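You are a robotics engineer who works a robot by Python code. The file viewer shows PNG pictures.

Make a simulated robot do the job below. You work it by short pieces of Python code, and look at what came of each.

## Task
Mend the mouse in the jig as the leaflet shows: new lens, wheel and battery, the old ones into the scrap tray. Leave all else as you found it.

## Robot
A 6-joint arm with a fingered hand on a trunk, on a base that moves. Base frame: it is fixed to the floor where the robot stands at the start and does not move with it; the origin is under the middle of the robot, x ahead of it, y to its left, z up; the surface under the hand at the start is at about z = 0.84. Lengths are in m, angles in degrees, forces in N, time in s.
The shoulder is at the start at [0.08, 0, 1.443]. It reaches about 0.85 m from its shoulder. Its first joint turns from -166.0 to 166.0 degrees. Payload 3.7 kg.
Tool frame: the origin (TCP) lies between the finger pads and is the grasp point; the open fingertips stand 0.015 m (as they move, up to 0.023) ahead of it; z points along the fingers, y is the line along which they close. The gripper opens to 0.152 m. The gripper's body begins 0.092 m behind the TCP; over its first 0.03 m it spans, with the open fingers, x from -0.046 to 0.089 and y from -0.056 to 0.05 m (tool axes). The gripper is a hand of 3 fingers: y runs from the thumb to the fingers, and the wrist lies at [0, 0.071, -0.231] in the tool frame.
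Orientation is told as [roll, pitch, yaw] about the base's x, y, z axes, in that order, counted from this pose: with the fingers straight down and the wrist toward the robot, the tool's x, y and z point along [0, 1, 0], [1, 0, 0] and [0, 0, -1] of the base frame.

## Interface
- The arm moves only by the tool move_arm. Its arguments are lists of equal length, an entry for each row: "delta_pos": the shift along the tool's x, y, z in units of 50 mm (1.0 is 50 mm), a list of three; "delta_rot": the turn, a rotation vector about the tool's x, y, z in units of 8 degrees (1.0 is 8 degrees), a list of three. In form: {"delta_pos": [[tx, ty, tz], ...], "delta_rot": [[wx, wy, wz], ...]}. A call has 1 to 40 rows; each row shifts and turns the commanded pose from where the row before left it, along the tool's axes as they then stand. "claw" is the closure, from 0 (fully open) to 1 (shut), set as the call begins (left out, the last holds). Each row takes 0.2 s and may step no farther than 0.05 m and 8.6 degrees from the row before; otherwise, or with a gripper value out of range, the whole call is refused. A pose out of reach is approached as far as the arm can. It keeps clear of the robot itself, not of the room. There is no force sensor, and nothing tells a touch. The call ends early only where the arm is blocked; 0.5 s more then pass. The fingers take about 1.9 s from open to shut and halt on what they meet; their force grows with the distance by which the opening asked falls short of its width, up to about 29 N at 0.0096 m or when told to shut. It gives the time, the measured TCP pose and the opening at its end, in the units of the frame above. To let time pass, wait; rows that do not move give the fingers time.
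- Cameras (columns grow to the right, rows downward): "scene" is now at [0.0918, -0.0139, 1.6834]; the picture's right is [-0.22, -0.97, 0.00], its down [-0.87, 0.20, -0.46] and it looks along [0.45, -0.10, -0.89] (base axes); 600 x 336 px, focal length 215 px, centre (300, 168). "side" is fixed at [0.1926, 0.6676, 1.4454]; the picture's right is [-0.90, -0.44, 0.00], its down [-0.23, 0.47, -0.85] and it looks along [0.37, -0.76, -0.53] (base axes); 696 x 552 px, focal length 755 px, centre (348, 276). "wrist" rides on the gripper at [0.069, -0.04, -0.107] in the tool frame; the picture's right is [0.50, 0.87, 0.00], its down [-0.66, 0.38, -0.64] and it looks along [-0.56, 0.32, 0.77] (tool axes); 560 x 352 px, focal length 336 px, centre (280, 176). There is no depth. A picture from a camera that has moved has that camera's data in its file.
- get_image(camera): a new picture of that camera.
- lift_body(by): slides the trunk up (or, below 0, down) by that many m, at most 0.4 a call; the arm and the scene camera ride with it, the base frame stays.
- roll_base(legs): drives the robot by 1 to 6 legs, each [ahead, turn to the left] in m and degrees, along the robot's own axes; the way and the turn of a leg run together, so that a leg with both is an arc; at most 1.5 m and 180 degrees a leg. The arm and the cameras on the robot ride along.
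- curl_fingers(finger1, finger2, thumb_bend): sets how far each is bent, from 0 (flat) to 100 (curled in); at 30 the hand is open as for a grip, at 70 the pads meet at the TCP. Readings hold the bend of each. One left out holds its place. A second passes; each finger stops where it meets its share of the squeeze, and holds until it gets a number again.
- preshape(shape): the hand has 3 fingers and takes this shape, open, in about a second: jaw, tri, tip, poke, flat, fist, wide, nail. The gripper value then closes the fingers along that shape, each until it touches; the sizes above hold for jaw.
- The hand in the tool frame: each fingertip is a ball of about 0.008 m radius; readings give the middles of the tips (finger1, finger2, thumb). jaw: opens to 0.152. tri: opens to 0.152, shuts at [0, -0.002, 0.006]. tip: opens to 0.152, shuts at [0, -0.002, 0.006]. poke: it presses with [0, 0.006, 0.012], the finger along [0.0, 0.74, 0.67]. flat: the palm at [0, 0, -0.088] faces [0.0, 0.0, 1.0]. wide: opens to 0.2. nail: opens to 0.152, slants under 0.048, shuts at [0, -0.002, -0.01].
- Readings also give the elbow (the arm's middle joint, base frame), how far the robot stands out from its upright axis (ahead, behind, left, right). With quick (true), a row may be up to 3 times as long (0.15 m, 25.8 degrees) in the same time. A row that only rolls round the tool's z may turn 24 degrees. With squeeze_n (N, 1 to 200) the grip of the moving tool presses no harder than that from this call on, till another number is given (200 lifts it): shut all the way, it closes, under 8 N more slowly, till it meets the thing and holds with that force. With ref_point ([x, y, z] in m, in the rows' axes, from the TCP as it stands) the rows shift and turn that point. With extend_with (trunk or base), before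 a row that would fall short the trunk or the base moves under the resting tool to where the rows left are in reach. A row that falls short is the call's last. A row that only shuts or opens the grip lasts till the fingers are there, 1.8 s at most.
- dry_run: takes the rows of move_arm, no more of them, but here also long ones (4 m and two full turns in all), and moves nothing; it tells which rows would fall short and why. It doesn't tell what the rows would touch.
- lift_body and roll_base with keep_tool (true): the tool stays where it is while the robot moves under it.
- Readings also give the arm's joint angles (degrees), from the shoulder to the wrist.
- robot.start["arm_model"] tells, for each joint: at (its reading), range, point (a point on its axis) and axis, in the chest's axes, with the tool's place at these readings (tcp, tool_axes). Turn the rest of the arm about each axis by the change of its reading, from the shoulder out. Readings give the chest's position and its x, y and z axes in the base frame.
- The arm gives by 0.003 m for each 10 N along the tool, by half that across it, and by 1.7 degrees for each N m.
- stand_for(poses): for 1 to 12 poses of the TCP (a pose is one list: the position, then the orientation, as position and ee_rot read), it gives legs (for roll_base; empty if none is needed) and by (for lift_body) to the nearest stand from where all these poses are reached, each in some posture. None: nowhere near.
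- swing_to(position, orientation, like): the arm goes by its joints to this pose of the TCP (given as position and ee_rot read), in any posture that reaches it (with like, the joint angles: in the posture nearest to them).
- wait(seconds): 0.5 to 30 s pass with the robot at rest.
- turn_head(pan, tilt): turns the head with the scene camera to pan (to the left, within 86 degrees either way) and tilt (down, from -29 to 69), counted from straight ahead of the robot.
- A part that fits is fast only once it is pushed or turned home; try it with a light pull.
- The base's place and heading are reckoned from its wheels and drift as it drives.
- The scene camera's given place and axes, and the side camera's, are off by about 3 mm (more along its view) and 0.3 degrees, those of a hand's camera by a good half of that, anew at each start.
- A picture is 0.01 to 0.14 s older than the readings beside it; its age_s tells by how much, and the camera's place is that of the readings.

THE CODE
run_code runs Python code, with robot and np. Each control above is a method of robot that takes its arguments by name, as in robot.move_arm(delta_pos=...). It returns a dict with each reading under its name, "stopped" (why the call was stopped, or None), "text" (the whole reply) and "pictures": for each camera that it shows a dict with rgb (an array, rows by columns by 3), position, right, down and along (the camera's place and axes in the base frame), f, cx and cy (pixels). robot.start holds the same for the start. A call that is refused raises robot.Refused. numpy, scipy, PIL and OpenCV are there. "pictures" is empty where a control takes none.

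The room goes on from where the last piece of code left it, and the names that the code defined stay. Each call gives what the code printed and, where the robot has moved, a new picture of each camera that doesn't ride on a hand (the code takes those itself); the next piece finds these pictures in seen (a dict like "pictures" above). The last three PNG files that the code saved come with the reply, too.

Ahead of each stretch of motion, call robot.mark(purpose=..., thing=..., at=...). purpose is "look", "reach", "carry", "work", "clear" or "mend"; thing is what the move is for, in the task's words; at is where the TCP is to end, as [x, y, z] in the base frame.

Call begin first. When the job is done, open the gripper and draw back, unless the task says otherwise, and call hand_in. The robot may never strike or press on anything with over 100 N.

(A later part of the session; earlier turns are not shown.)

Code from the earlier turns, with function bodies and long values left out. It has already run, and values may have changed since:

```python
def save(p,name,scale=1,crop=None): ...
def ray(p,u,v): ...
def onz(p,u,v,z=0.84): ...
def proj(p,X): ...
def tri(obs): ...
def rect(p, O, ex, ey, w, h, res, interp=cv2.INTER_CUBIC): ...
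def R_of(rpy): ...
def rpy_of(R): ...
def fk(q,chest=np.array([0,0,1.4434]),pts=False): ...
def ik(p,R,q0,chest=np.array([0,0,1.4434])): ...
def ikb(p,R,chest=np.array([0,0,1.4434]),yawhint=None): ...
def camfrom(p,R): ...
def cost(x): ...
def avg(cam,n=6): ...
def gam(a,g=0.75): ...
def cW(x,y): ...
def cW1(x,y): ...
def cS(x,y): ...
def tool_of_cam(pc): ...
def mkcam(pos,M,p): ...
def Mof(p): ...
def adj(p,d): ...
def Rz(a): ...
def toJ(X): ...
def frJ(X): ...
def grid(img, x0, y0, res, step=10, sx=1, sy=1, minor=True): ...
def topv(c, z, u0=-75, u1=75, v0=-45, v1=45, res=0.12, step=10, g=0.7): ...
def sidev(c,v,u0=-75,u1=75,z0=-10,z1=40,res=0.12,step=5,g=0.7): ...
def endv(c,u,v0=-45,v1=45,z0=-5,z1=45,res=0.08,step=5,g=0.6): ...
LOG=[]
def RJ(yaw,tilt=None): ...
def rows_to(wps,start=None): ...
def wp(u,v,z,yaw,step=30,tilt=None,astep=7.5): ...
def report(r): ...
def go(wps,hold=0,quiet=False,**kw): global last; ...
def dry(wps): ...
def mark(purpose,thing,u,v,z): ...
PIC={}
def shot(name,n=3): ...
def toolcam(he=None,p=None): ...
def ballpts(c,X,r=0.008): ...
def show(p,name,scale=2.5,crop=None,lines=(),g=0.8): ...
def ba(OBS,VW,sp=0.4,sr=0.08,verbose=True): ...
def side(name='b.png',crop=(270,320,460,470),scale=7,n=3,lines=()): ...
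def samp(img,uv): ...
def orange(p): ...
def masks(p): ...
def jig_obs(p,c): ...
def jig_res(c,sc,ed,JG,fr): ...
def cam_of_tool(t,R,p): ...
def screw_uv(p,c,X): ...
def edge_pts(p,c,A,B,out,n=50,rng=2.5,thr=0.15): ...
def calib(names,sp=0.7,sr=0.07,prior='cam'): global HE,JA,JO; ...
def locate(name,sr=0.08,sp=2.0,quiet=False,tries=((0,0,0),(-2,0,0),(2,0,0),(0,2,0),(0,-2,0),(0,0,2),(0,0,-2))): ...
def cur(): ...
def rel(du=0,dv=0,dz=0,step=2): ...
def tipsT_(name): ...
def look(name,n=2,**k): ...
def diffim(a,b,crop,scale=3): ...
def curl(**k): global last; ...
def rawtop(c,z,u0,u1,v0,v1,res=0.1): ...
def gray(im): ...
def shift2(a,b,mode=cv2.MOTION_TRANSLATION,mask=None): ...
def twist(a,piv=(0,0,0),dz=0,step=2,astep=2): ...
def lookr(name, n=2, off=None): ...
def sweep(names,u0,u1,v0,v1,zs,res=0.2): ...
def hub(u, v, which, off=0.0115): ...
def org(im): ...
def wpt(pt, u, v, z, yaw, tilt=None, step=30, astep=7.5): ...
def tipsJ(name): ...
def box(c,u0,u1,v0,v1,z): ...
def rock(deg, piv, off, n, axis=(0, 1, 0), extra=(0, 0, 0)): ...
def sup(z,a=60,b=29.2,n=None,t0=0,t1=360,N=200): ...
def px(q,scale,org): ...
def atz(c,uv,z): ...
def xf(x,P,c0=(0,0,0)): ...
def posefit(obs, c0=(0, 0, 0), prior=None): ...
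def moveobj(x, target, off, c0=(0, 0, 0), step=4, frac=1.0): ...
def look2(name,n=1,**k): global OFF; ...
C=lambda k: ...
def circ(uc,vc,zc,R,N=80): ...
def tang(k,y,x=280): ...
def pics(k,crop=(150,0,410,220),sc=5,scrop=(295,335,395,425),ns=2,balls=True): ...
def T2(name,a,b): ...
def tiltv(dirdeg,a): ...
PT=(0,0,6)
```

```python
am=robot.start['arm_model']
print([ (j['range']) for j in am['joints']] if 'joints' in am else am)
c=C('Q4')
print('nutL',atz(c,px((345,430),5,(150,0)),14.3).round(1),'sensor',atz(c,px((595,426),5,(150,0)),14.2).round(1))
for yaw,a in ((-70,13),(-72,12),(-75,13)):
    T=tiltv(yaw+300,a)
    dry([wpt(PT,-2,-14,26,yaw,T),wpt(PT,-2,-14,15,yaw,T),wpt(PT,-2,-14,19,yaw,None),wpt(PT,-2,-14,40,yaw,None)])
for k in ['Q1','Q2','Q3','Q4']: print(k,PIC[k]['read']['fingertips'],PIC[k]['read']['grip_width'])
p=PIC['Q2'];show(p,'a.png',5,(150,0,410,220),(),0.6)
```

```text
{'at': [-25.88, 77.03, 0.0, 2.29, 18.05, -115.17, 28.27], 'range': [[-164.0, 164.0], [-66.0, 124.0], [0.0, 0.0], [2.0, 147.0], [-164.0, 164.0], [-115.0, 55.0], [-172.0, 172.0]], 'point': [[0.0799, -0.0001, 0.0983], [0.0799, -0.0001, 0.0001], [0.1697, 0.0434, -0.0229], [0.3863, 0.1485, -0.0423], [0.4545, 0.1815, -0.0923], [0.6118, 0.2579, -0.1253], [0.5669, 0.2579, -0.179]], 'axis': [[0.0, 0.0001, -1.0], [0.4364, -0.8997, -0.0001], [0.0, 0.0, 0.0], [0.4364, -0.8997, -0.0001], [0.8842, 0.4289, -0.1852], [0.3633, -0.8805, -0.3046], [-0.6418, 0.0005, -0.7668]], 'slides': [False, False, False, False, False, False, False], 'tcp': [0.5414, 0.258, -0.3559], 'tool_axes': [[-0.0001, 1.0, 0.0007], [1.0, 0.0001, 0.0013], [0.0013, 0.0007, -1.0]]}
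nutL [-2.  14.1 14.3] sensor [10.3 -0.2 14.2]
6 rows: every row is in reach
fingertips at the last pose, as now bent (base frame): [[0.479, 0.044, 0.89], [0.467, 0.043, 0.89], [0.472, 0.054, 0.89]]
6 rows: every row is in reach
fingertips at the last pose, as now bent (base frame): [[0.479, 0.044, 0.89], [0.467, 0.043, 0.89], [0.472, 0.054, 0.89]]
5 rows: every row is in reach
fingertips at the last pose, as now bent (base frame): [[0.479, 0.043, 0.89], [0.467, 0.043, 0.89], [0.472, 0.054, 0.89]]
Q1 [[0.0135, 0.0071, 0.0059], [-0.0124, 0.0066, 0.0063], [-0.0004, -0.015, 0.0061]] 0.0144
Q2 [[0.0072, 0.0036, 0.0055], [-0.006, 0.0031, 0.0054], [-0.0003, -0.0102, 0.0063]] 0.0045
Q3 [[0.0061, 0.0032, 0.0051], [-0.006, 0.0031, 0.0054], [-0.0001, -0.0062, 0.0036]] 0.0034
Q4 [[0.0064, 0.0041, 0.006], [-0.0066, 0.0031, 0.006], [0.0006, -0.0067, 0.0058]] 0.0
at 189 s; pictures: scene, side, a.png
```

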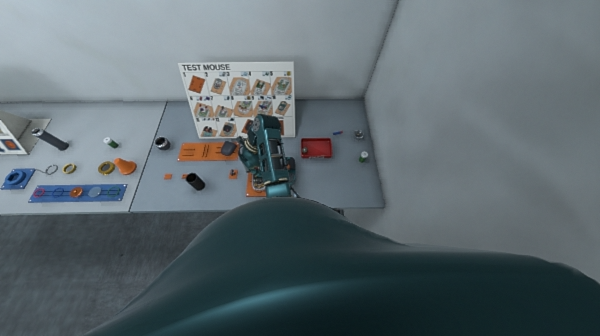

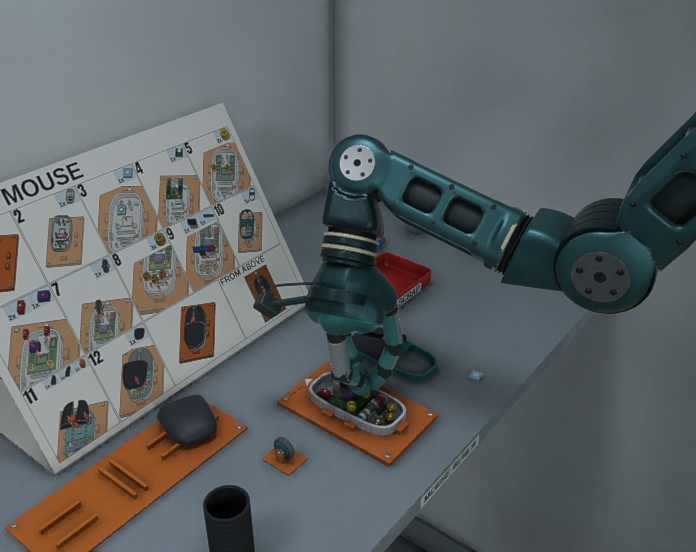

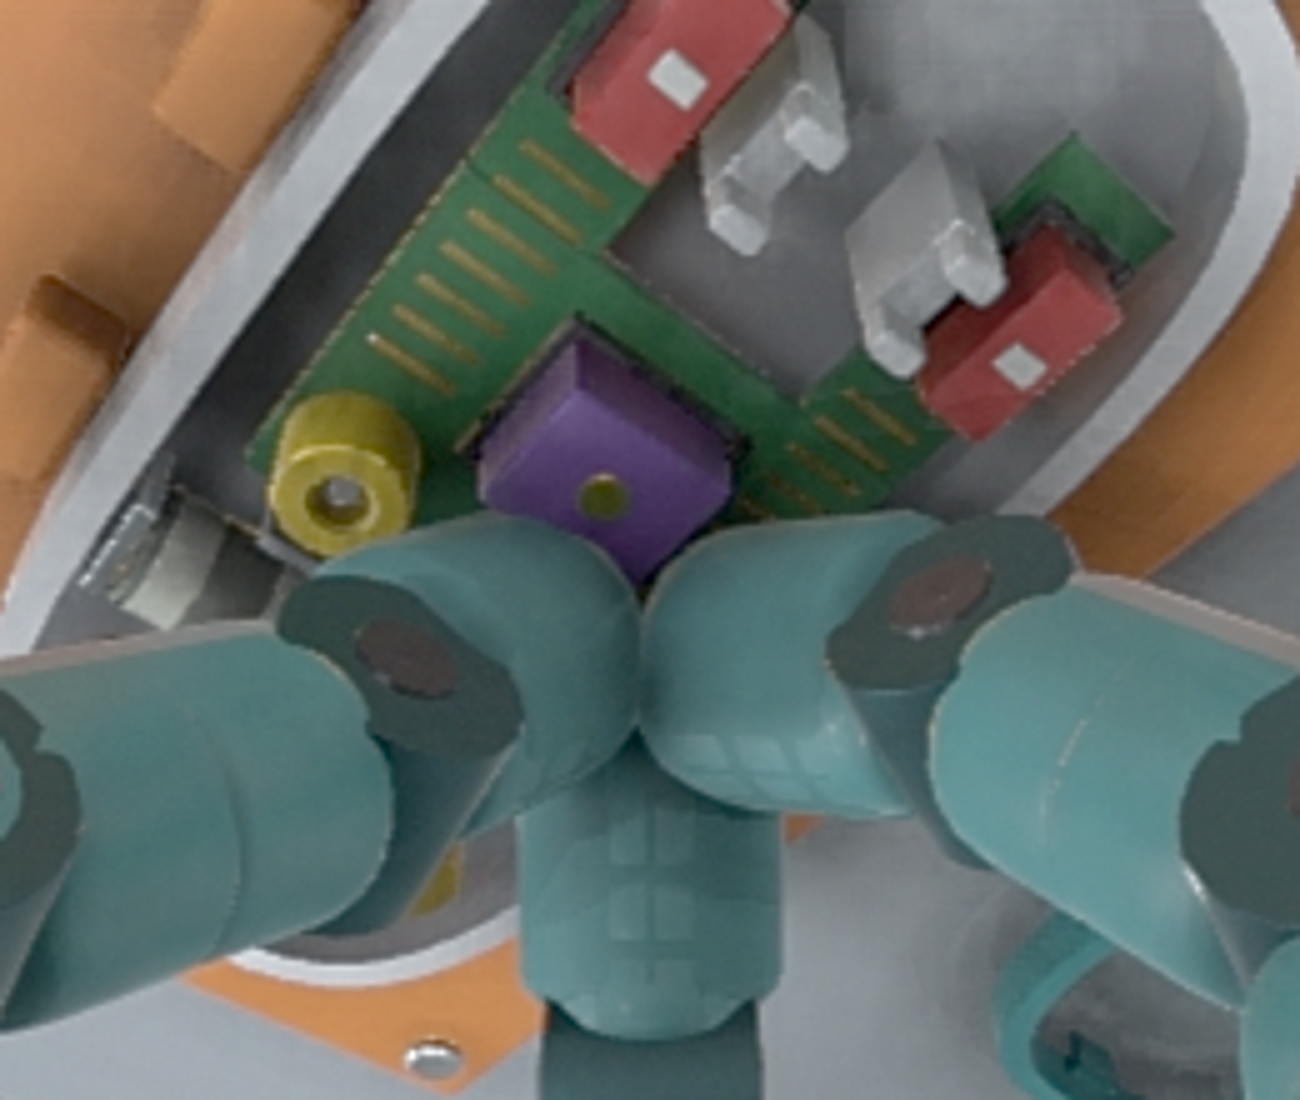

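```python
mark('mend','right nut',-0.5,-14,22)
NR=np.array([-1.5,-14.0]);OF=np.array([-1.1,0.55,-0.6])
TR=tiltv(230,12)
def nutpose(N,z,yaw,T,step=6,d=(0,0)): return wpt(PT,N[0]-OF[0]+d[0],N[1]-OF[1]+d[1],z-OF[2],yaw,T,step=step,astep=5)
r=go([nutpose(NR,25,-70,TR)],hold=1,claw=0.912,squeeze_n=6)
r=go([nutpose(NR,19,-70,TR,6),nutpose(NR,15.3,-70,TR,2)])
p=look2('Q5',n=2)
pics('Q5',scrop=(310,340,410,430))
```

```text
t 190.2 stop None | cmdJ [  0.4 -13.6  31.5] measJ [  0.6 -13.5  31.9] rot err [0.  0.2 0. ] 
  grip 0.0139 tip bend [67.0, 67.0, 66.0] tip r [15.6 13.6 15.3] tip z [6.  5.2 5.9] 
  q [-0.9, 25.9, 0.0, 76.3, 35.5, -112.5, 97.3] chest [0.0005, 0.001, 1.3856]
t 191.2 stop None | cmdJ [  0.4 -13.6  21.8] measJ [  0.9 -11.9  24.4] rot err [0.2 0.  0.1] 
  grip 0.0129 tip bend [67.0, 67.0, 67.0] tip r [15.6 13.7 14. ] tip z [6.  6.1 6.5] 
  q [-0.9, 25.9, 0.0, 74.7, 35.3, -111.1, 96.2] chest [-0.0007, -0.0003, 1.3857]
Q5 cmd [  0.4 -13.6  21.8] true [ -1.04 -12.72  23.22] true-cmd [-1.44  0.87  1.45] rot [0.03 0.01 0.01] n 1 67 rms 0.59
[[13.4, -16.3, 15.7], [-10.6, -23.9, 20.1], [-7.0, -0.8, 15.4]]
[[13.4, -16.3, 15.7], [-10.6, -23.9, 20.1], [-7.0, -0.8, 15.4]]
at 191 s; pictures: scene, side, a.png, b.png
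```

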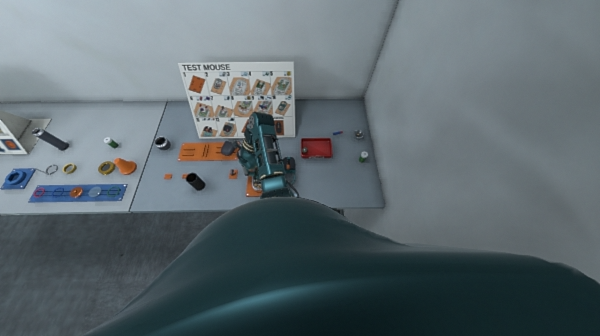

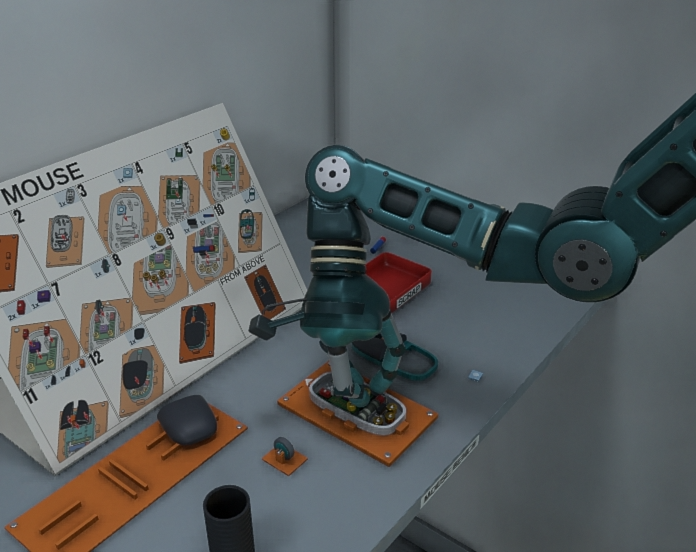

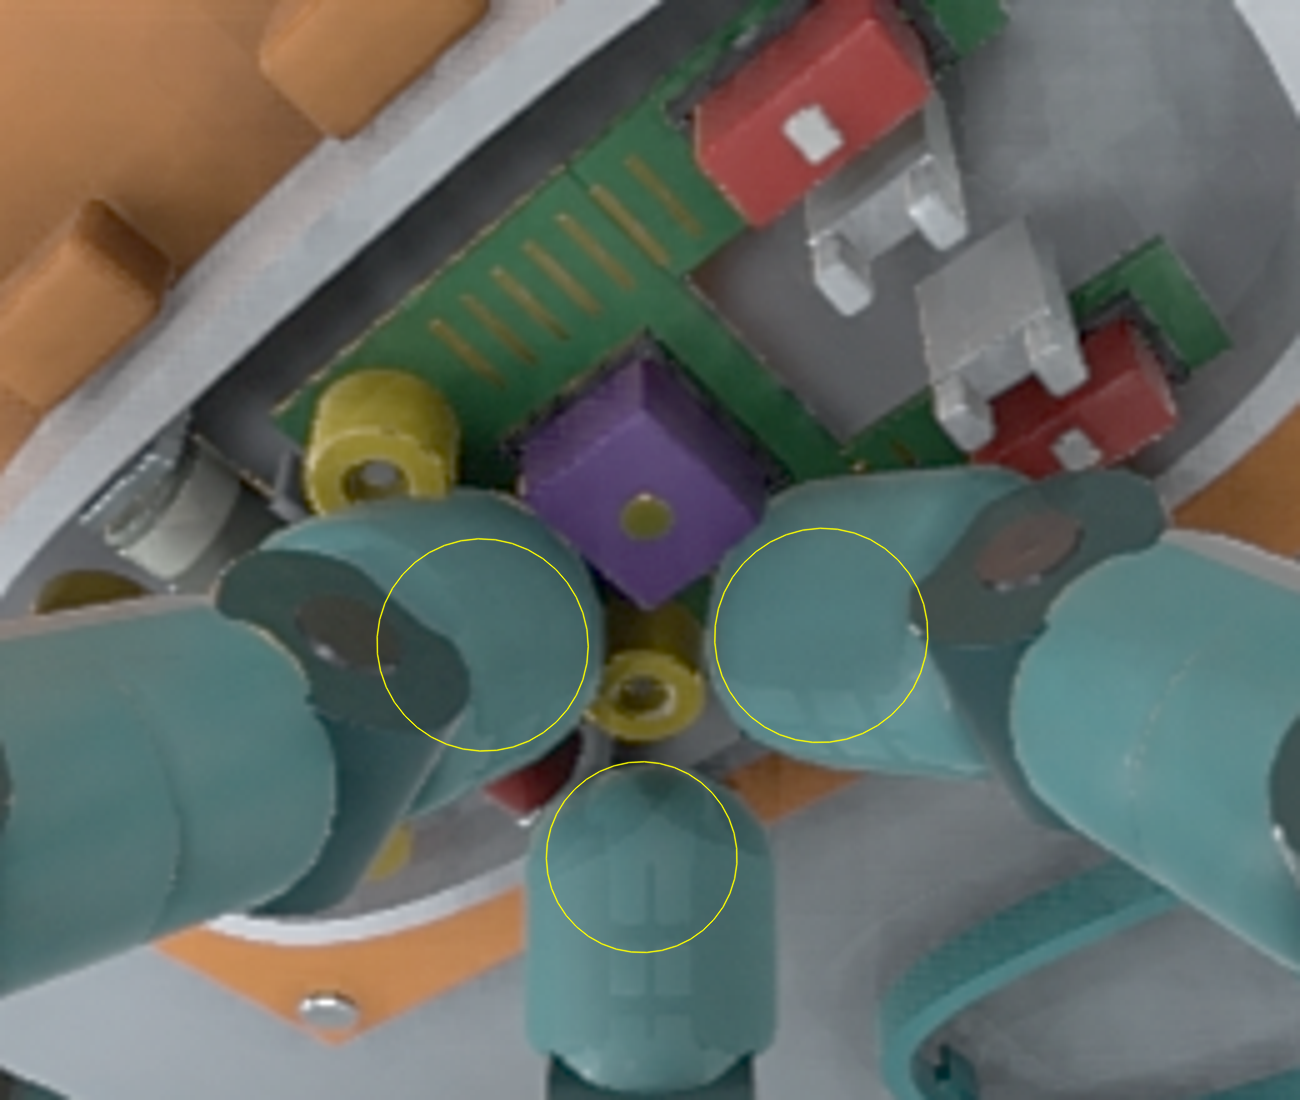

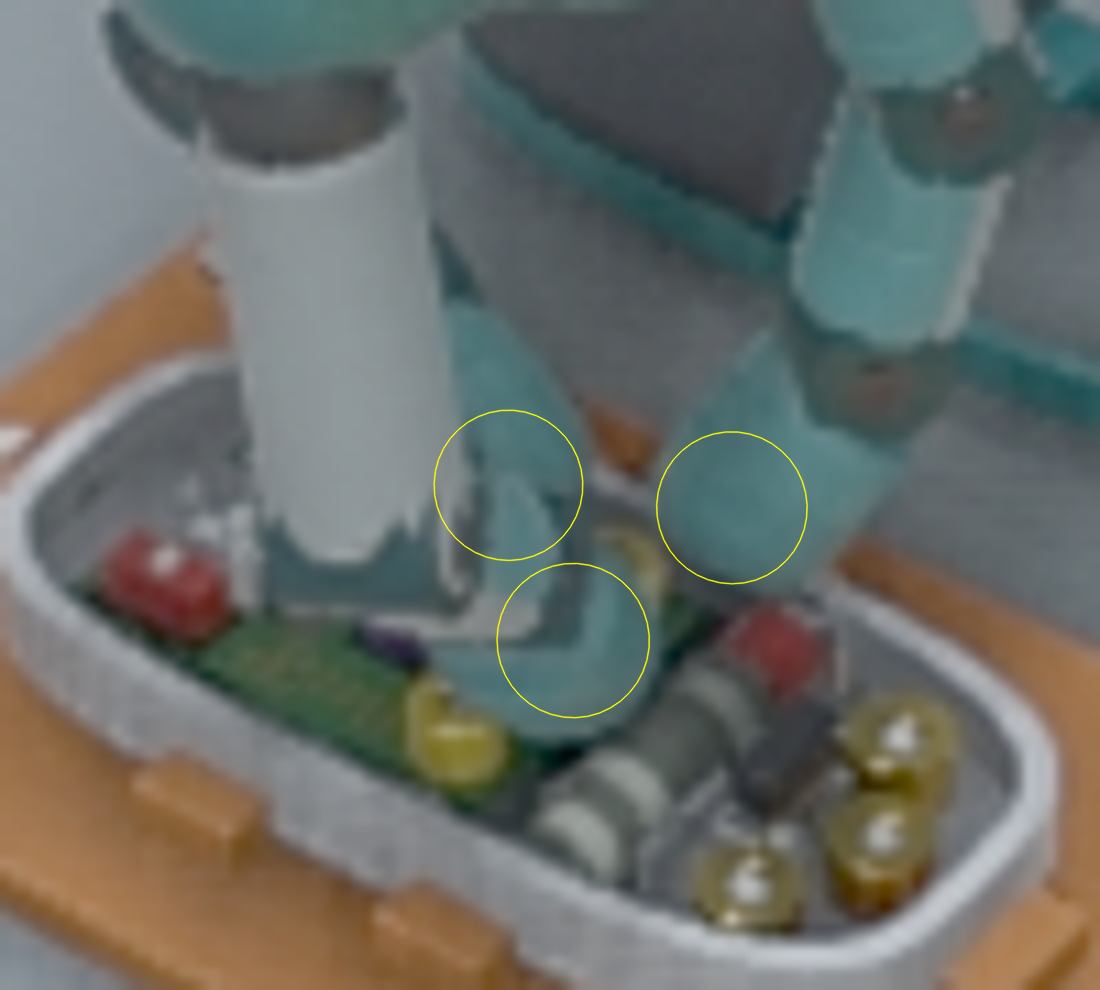

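```python
r=go([],hold=3,claw=0.95,squeeze_n=6)
p=look2('Q6',n=2)
pics('Q6',scrop=(310,340,410,430))
```

```text
t 192.6 stop None | cmdJ [  0.4 -13.6  21.8] measJ [  0.8 -12.9  24.2] rot err [ 0.1 -0.  -0.1] 
  grip 0.0078 tip bend [70.0, 71.0, 68.0] tip r [ 8.6  7.7 10.5] tip z [4.9 4.7 5.2] 
  q [-0.9, 25.9, 0.0, 74.6, 35.1, -111.1, 96.2] chest [-0.0007, -0.0005, 1.3856]
Q6 cmd [  0.4 -13.6  21.8] true [ -1.05 -13.38  23.04] true-cmd [-1.46  0.21  1.28] rot [-0.01 -0.01 -0.01] n 1 65 rms 0.55
[[6.7, -15.7, 17.4], [-7.0, -19.5, 20.1], [-5.6, -4.5, 16.9]]
[[6.7, -15.7, 17.4], [-7.0, -19.5, 20.1], [-5.6, -4.5, 16.9]]
at 193 s; pictures: scene, side, a.png, b.png
```

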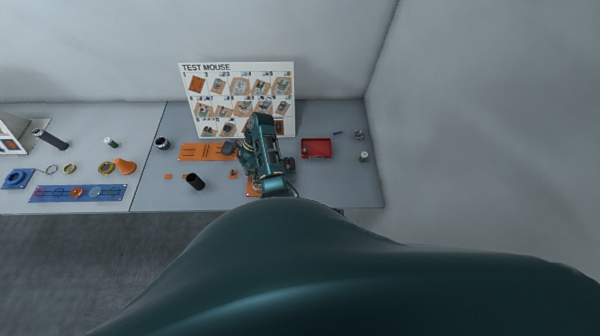

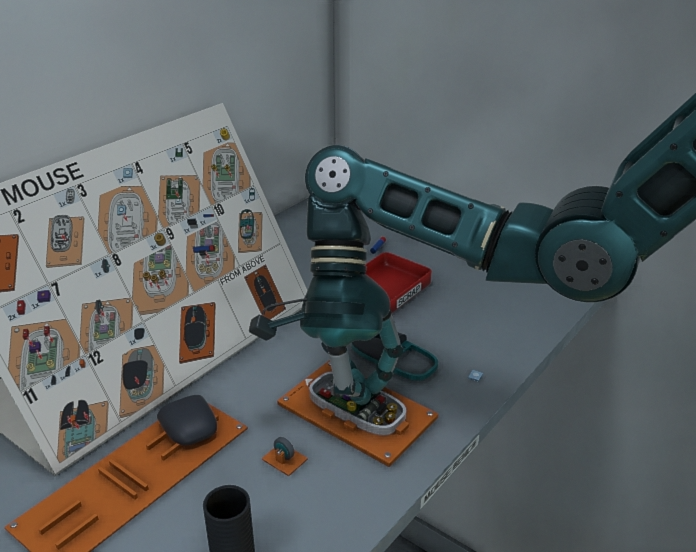

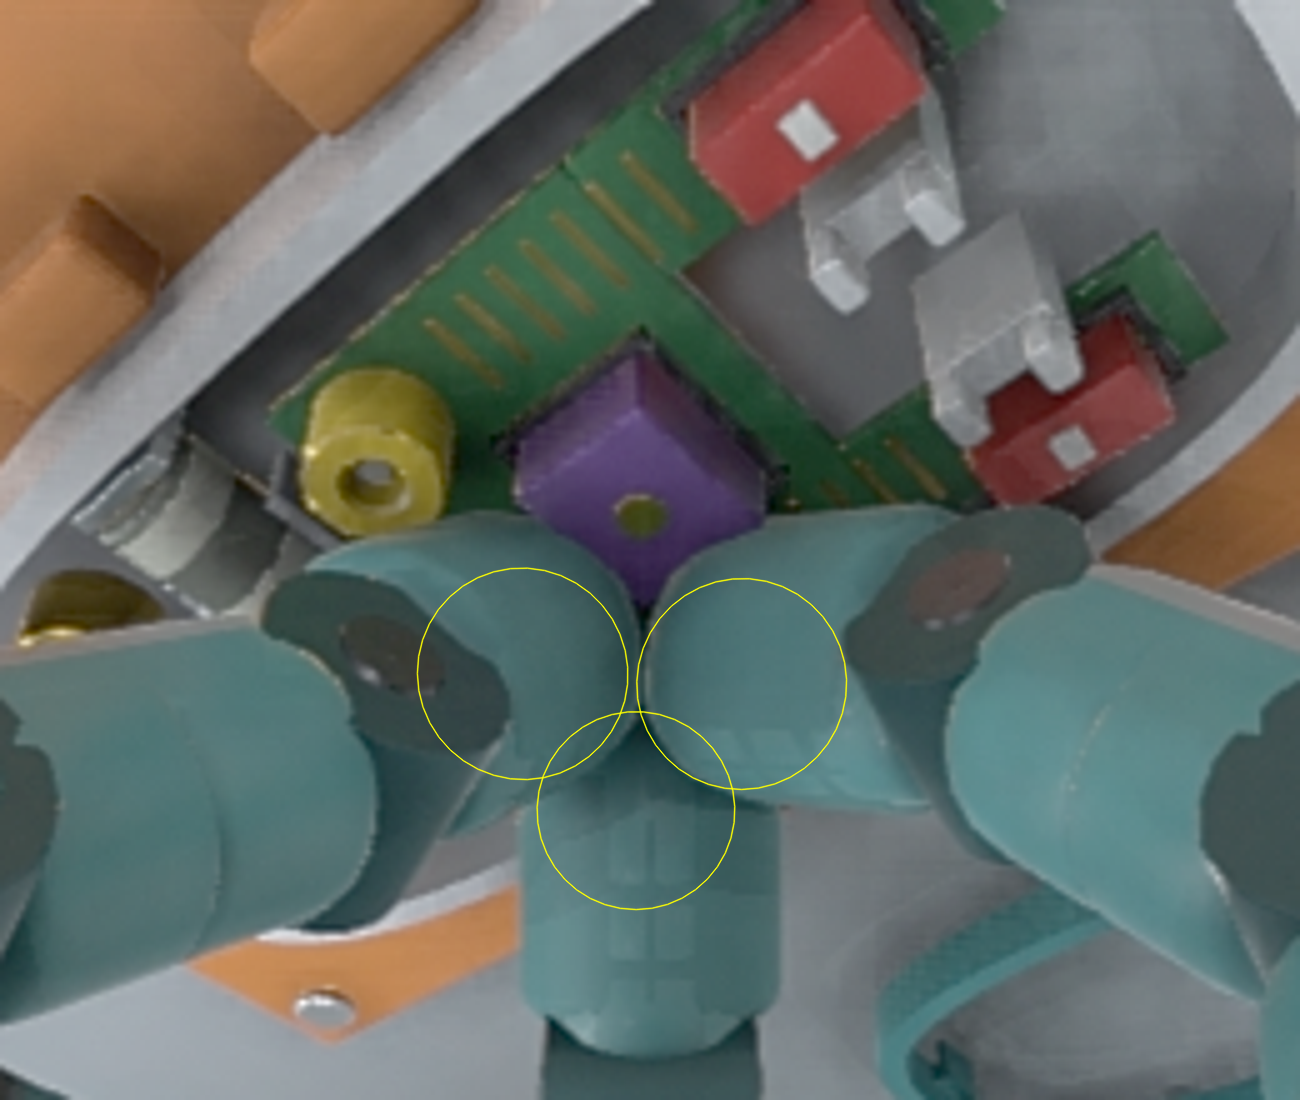

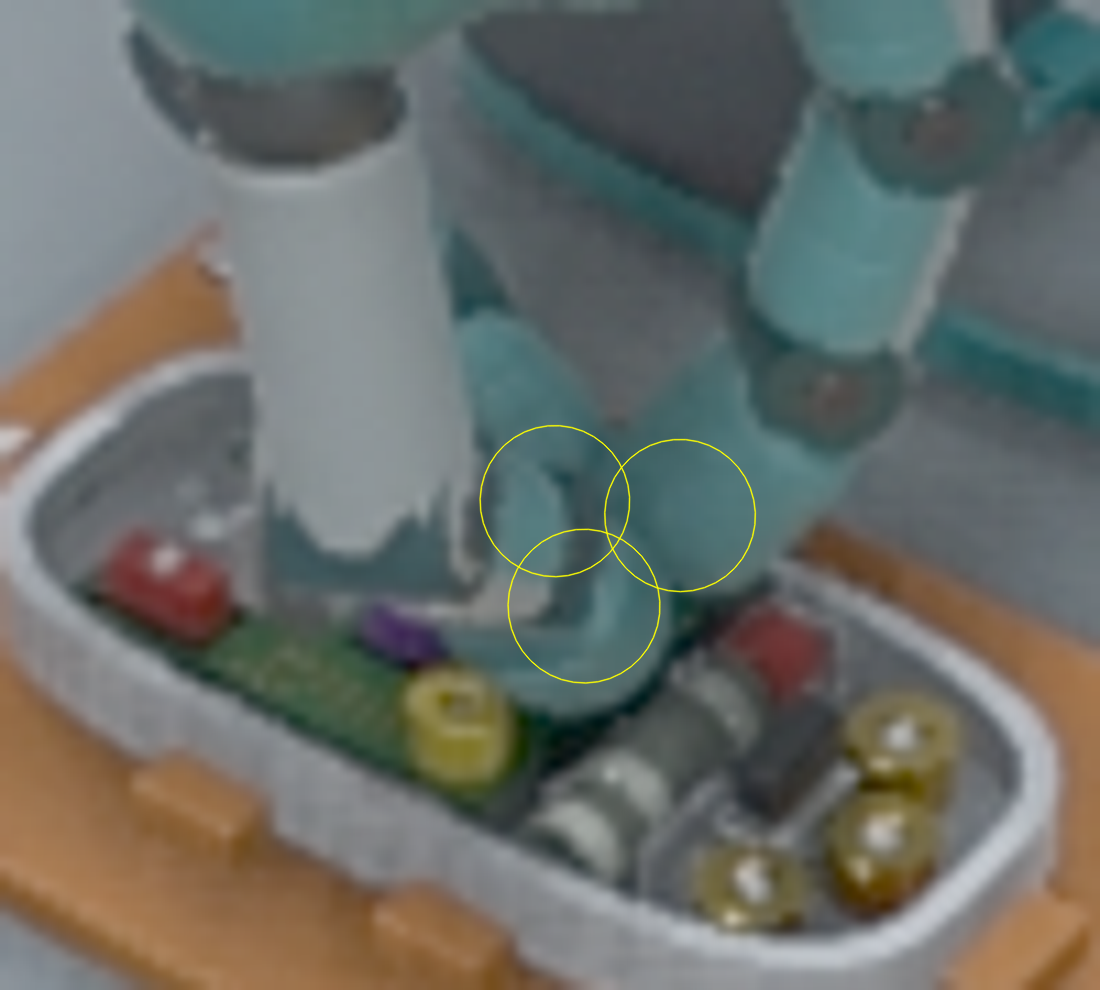

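```python
mark('work','right nut',0.4,-13.6,27)
r=go([rel(0,0,1.8,2)],hold=1)
p=look2('Q7',n=1)
show(p,'c.png',5,(150,0,410,220),(),0.6)
r=go([rel(0,0,3.0,1.5)])
p=look2('Q8',n=1)
pics('Q8',scrop=(310,340,410,430))
```

```text
t 193.2 stop None | cmdJ [  0.4 -13.6  23.6] measJ [ -0.2 -12.6  25. ] rot err [ 0.   0.1 -0.1] 
  grip 0.0069 tip bend [70.0, 70.0, 68.0] tip r [ 8.6  7.7 11.1] tip z [4.9 4.7 4.6] 
  q [-0.9, 25.9, 0.0, 74.8, 35.2, -111.3, 96.4] chest [-0.001, 0.0014, 1.3839]
Q7 cmd [  0.4 -13.6  23.6] true [ -0.84 -13.06  23.66] true-cmd [-1.25  0.54  0.1 ] rot [-0.03  0.01 -0.01] n 1 64 rms 0.67
[[7.0, -15.4, 18.0], [-6.8, -19.2, 20.7], [-5.3, -3.5, 18.0]]
[[7.0, -15.4, 18.0], [-6.8, -19.2, 20.7], [-5.3, -3.5, 18.0]]
t 194.0 stop None | cmdJ [  0.4 -13.6  26.6] measJ [  0.4 -13.1  26.4] rot err [ 0.   0.2 -0.1] 
  grip 0.0088 tip bend [69.0, 69.0, 68.0] tip r [11.6 10.3 12.7] tip z [5.9 5.2 6.8] 
  q [-0.9, 25.8, 0.0, 75.4, 35.3, -111.8, 96.8] chest [-0.0009, 0.0012, 1.3839]
Q8 cmd [  0.4 -13.6  26.6] true [ -1.28 -13.23  26.14] true-cmd [-1.68  0.37 -0.43] rot [-0.02  0.05  0.01] n 1 61 rms 0.46
[[9.2, -17.0, 19.3], [-8.9, -21.4, 23.2], [-6.9, -2.6, 18.2]]
[[9.2, -17.0, 19.3], [-8.9, -21.4, 23.2], [-6.9, -2.6, 18.2]]
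at 194 s; pictures: scene, side, c.png, a.png, b.png
```

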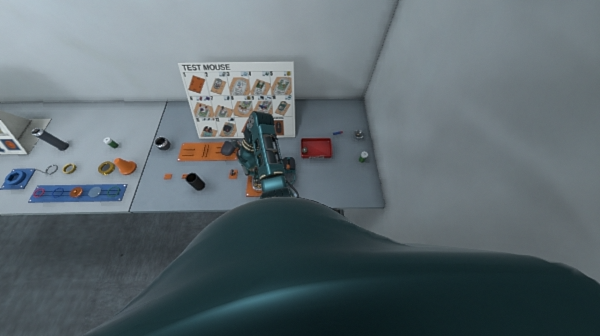

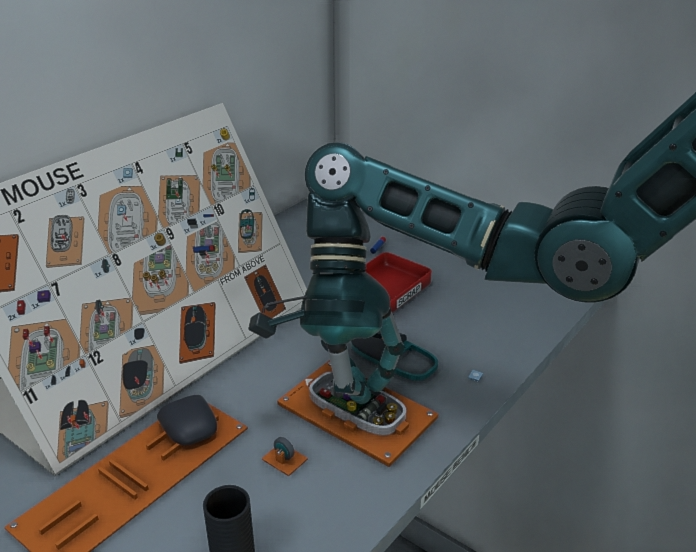

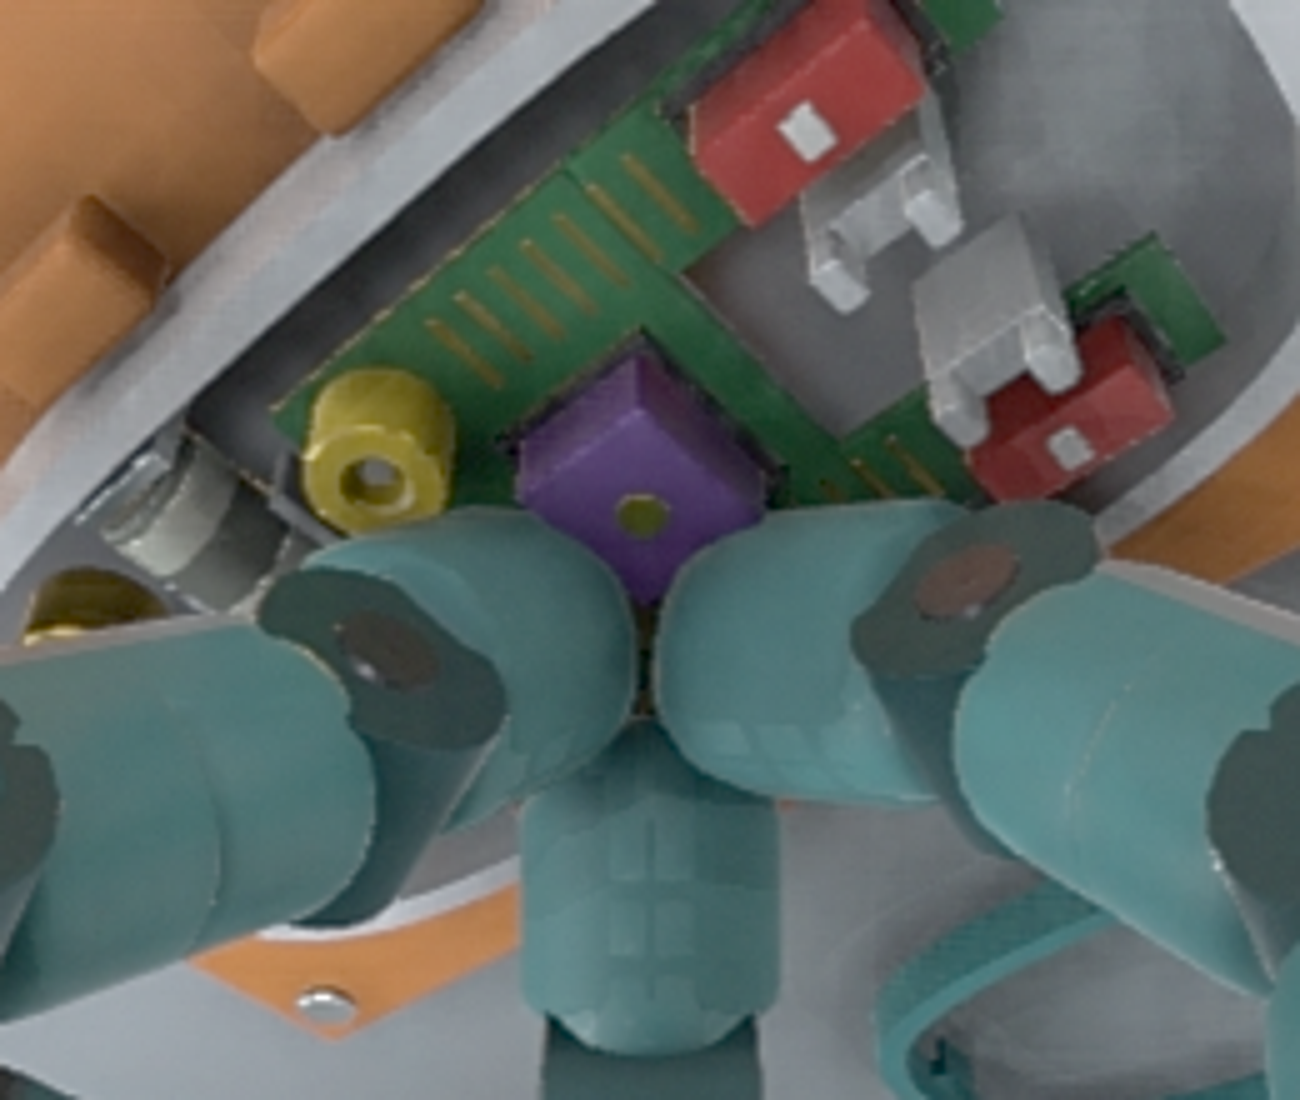

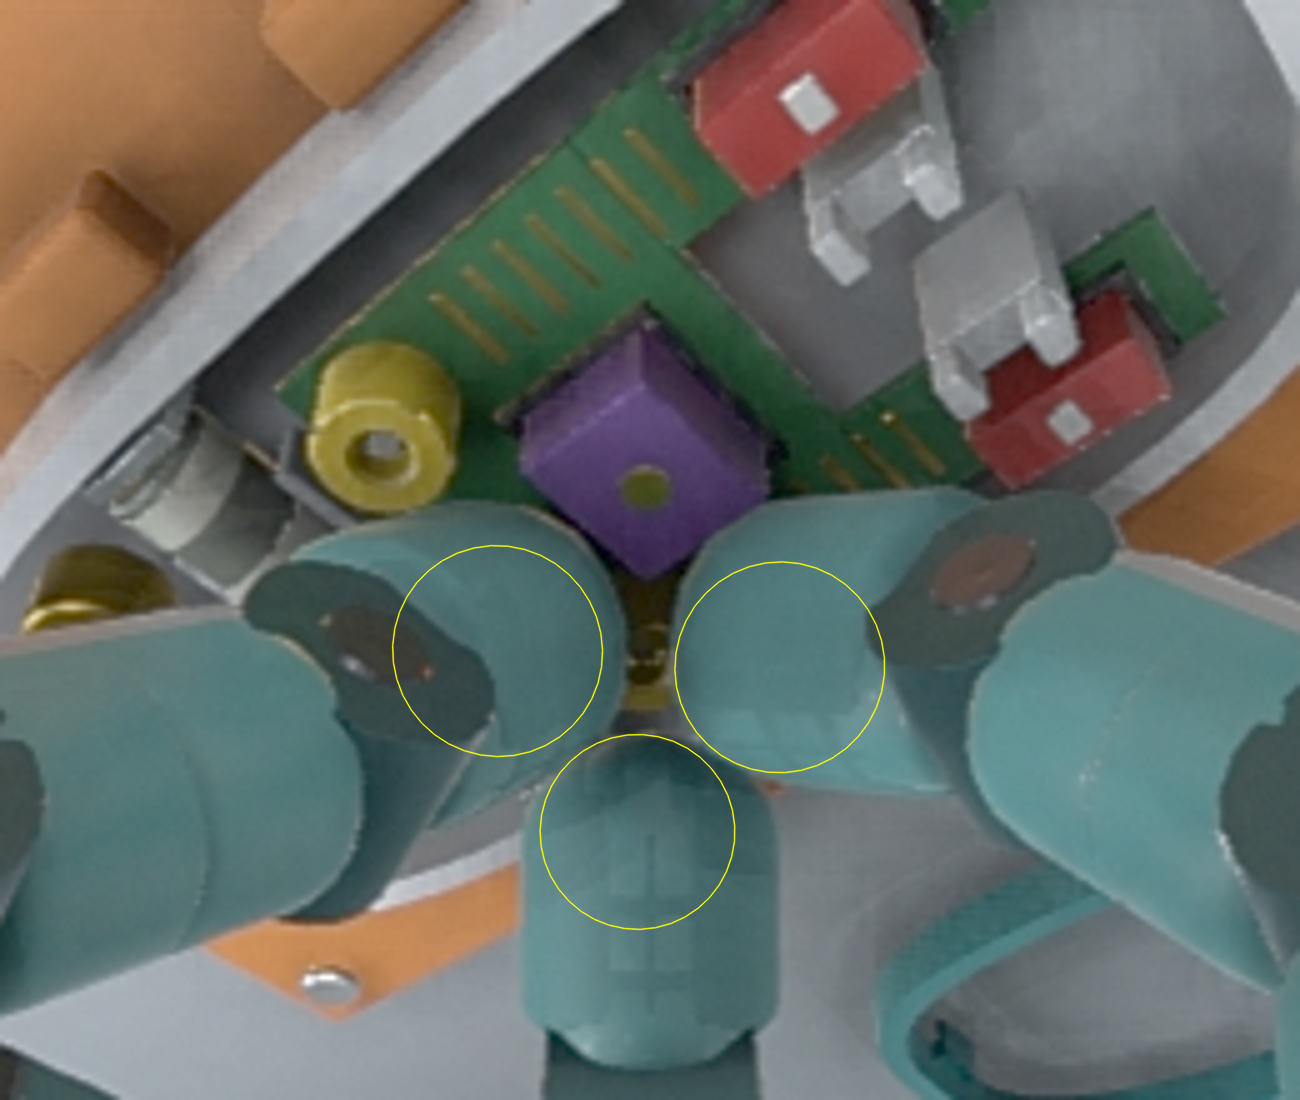

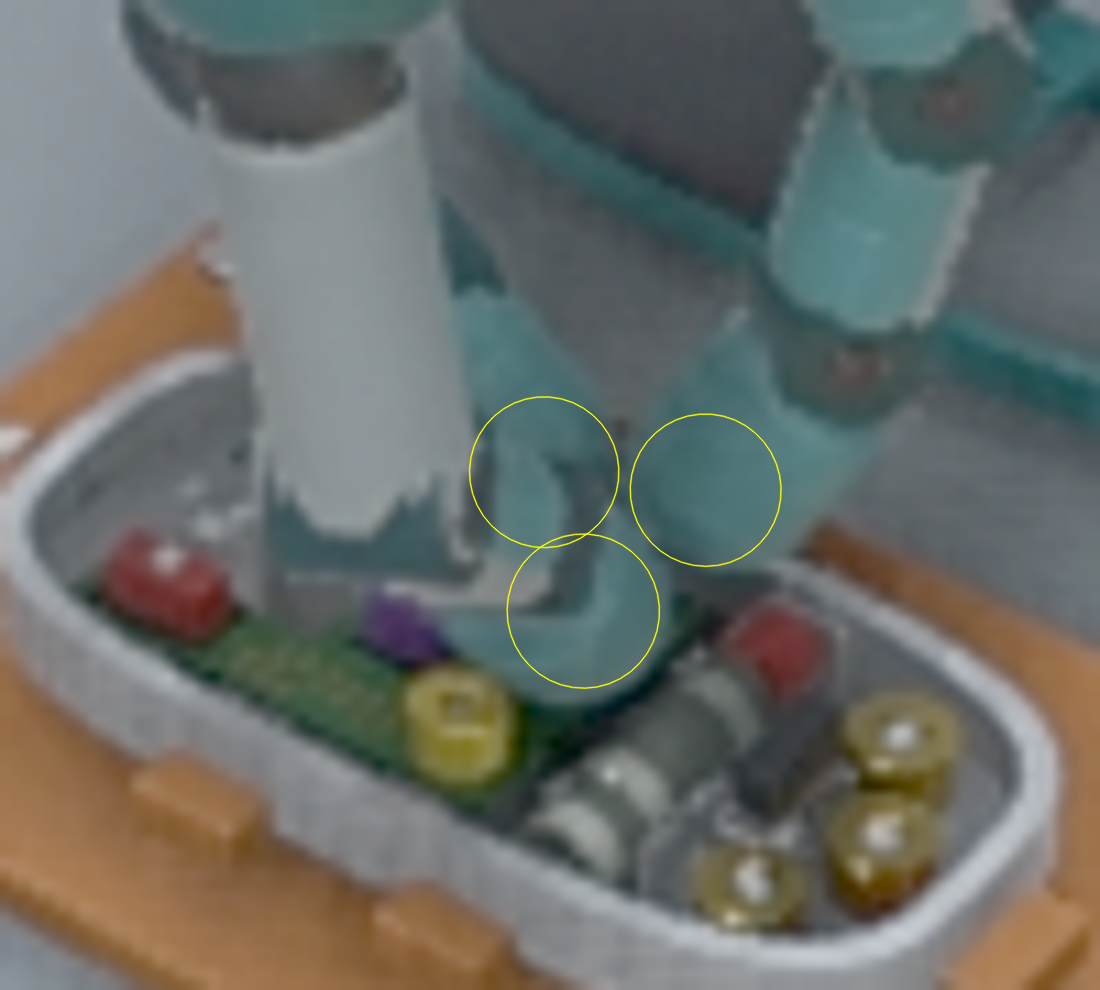

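```python
ks=[k for k,p in PIC.items() if 'read' in p and p['read'].get('shape')=='nail'];print(ks)
for l in LOG:
    if l[2].get('shape')=='nail': print(l[2]['clock'],toJ(l[0]).round(1),l[2]['grip_width'],l[2]['bend'],l[2]['fingertips'])
for k in ks: print(k,PIC[k]['read']['fingertips'],toJ(PIC[k]['tool'][0]).round(1))
k=ks[-1]
show(PIC[k],'a.png',2.5,None,[(ballpts(PIC[k]['cam'],PIC[k]['tool'][0]+PIC[k]['tool'][1]@np.array(f)),(255,255,0)) for f in PIC[k]['read']['fingertips']],0.7)
print([kk for kk in ks if 's'+kk in PIC])
for kk in ks:
    if 's'+kk in PIC:
        s=PIC['s'+kk];t,R=PIC[kk]['tool']
        show(s,'b.png',9,(280,300,420,430),[(ballpts(s,t+R@np.array(f)),(255,255,0)) for f in PIC[kk]['read']['fingertips']],0.6)
```

```text
['M5', 'O0']
147.9 [34. -1. 52.] 0.0416 [68.0, 69.0, 47.0] [[0.0203, 0.0118, -0.0104], [-0.019, 0.0115, -0.0099], [0.0, -0.0289, -0.0097]]
166.4 [35.6 -3.6 43. ] 0.0242 [72.0, 71.0, 55.0] [[0.014, 0.0078, -0.0118], [-0.0151, 0.0085, -0.0112], [0.0008, -0.0213, -0.0113]]
M5 [[0.0203, 0.0118, -0.0104], [-0.019, 0.0115, -0.0099], [0.0, -0.0289, -0.0097]] [33.7  0.2 50.4]
O0 [[0.014, 0.0078, -0.0118], [-0.0151, 0.0085, -0.0112], [0.0008, -0.0213, -0.0113]] [34.8 -1.8 41.6]
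['M5', 'O0']
at 194 s; pictures: a.png, b.png
```

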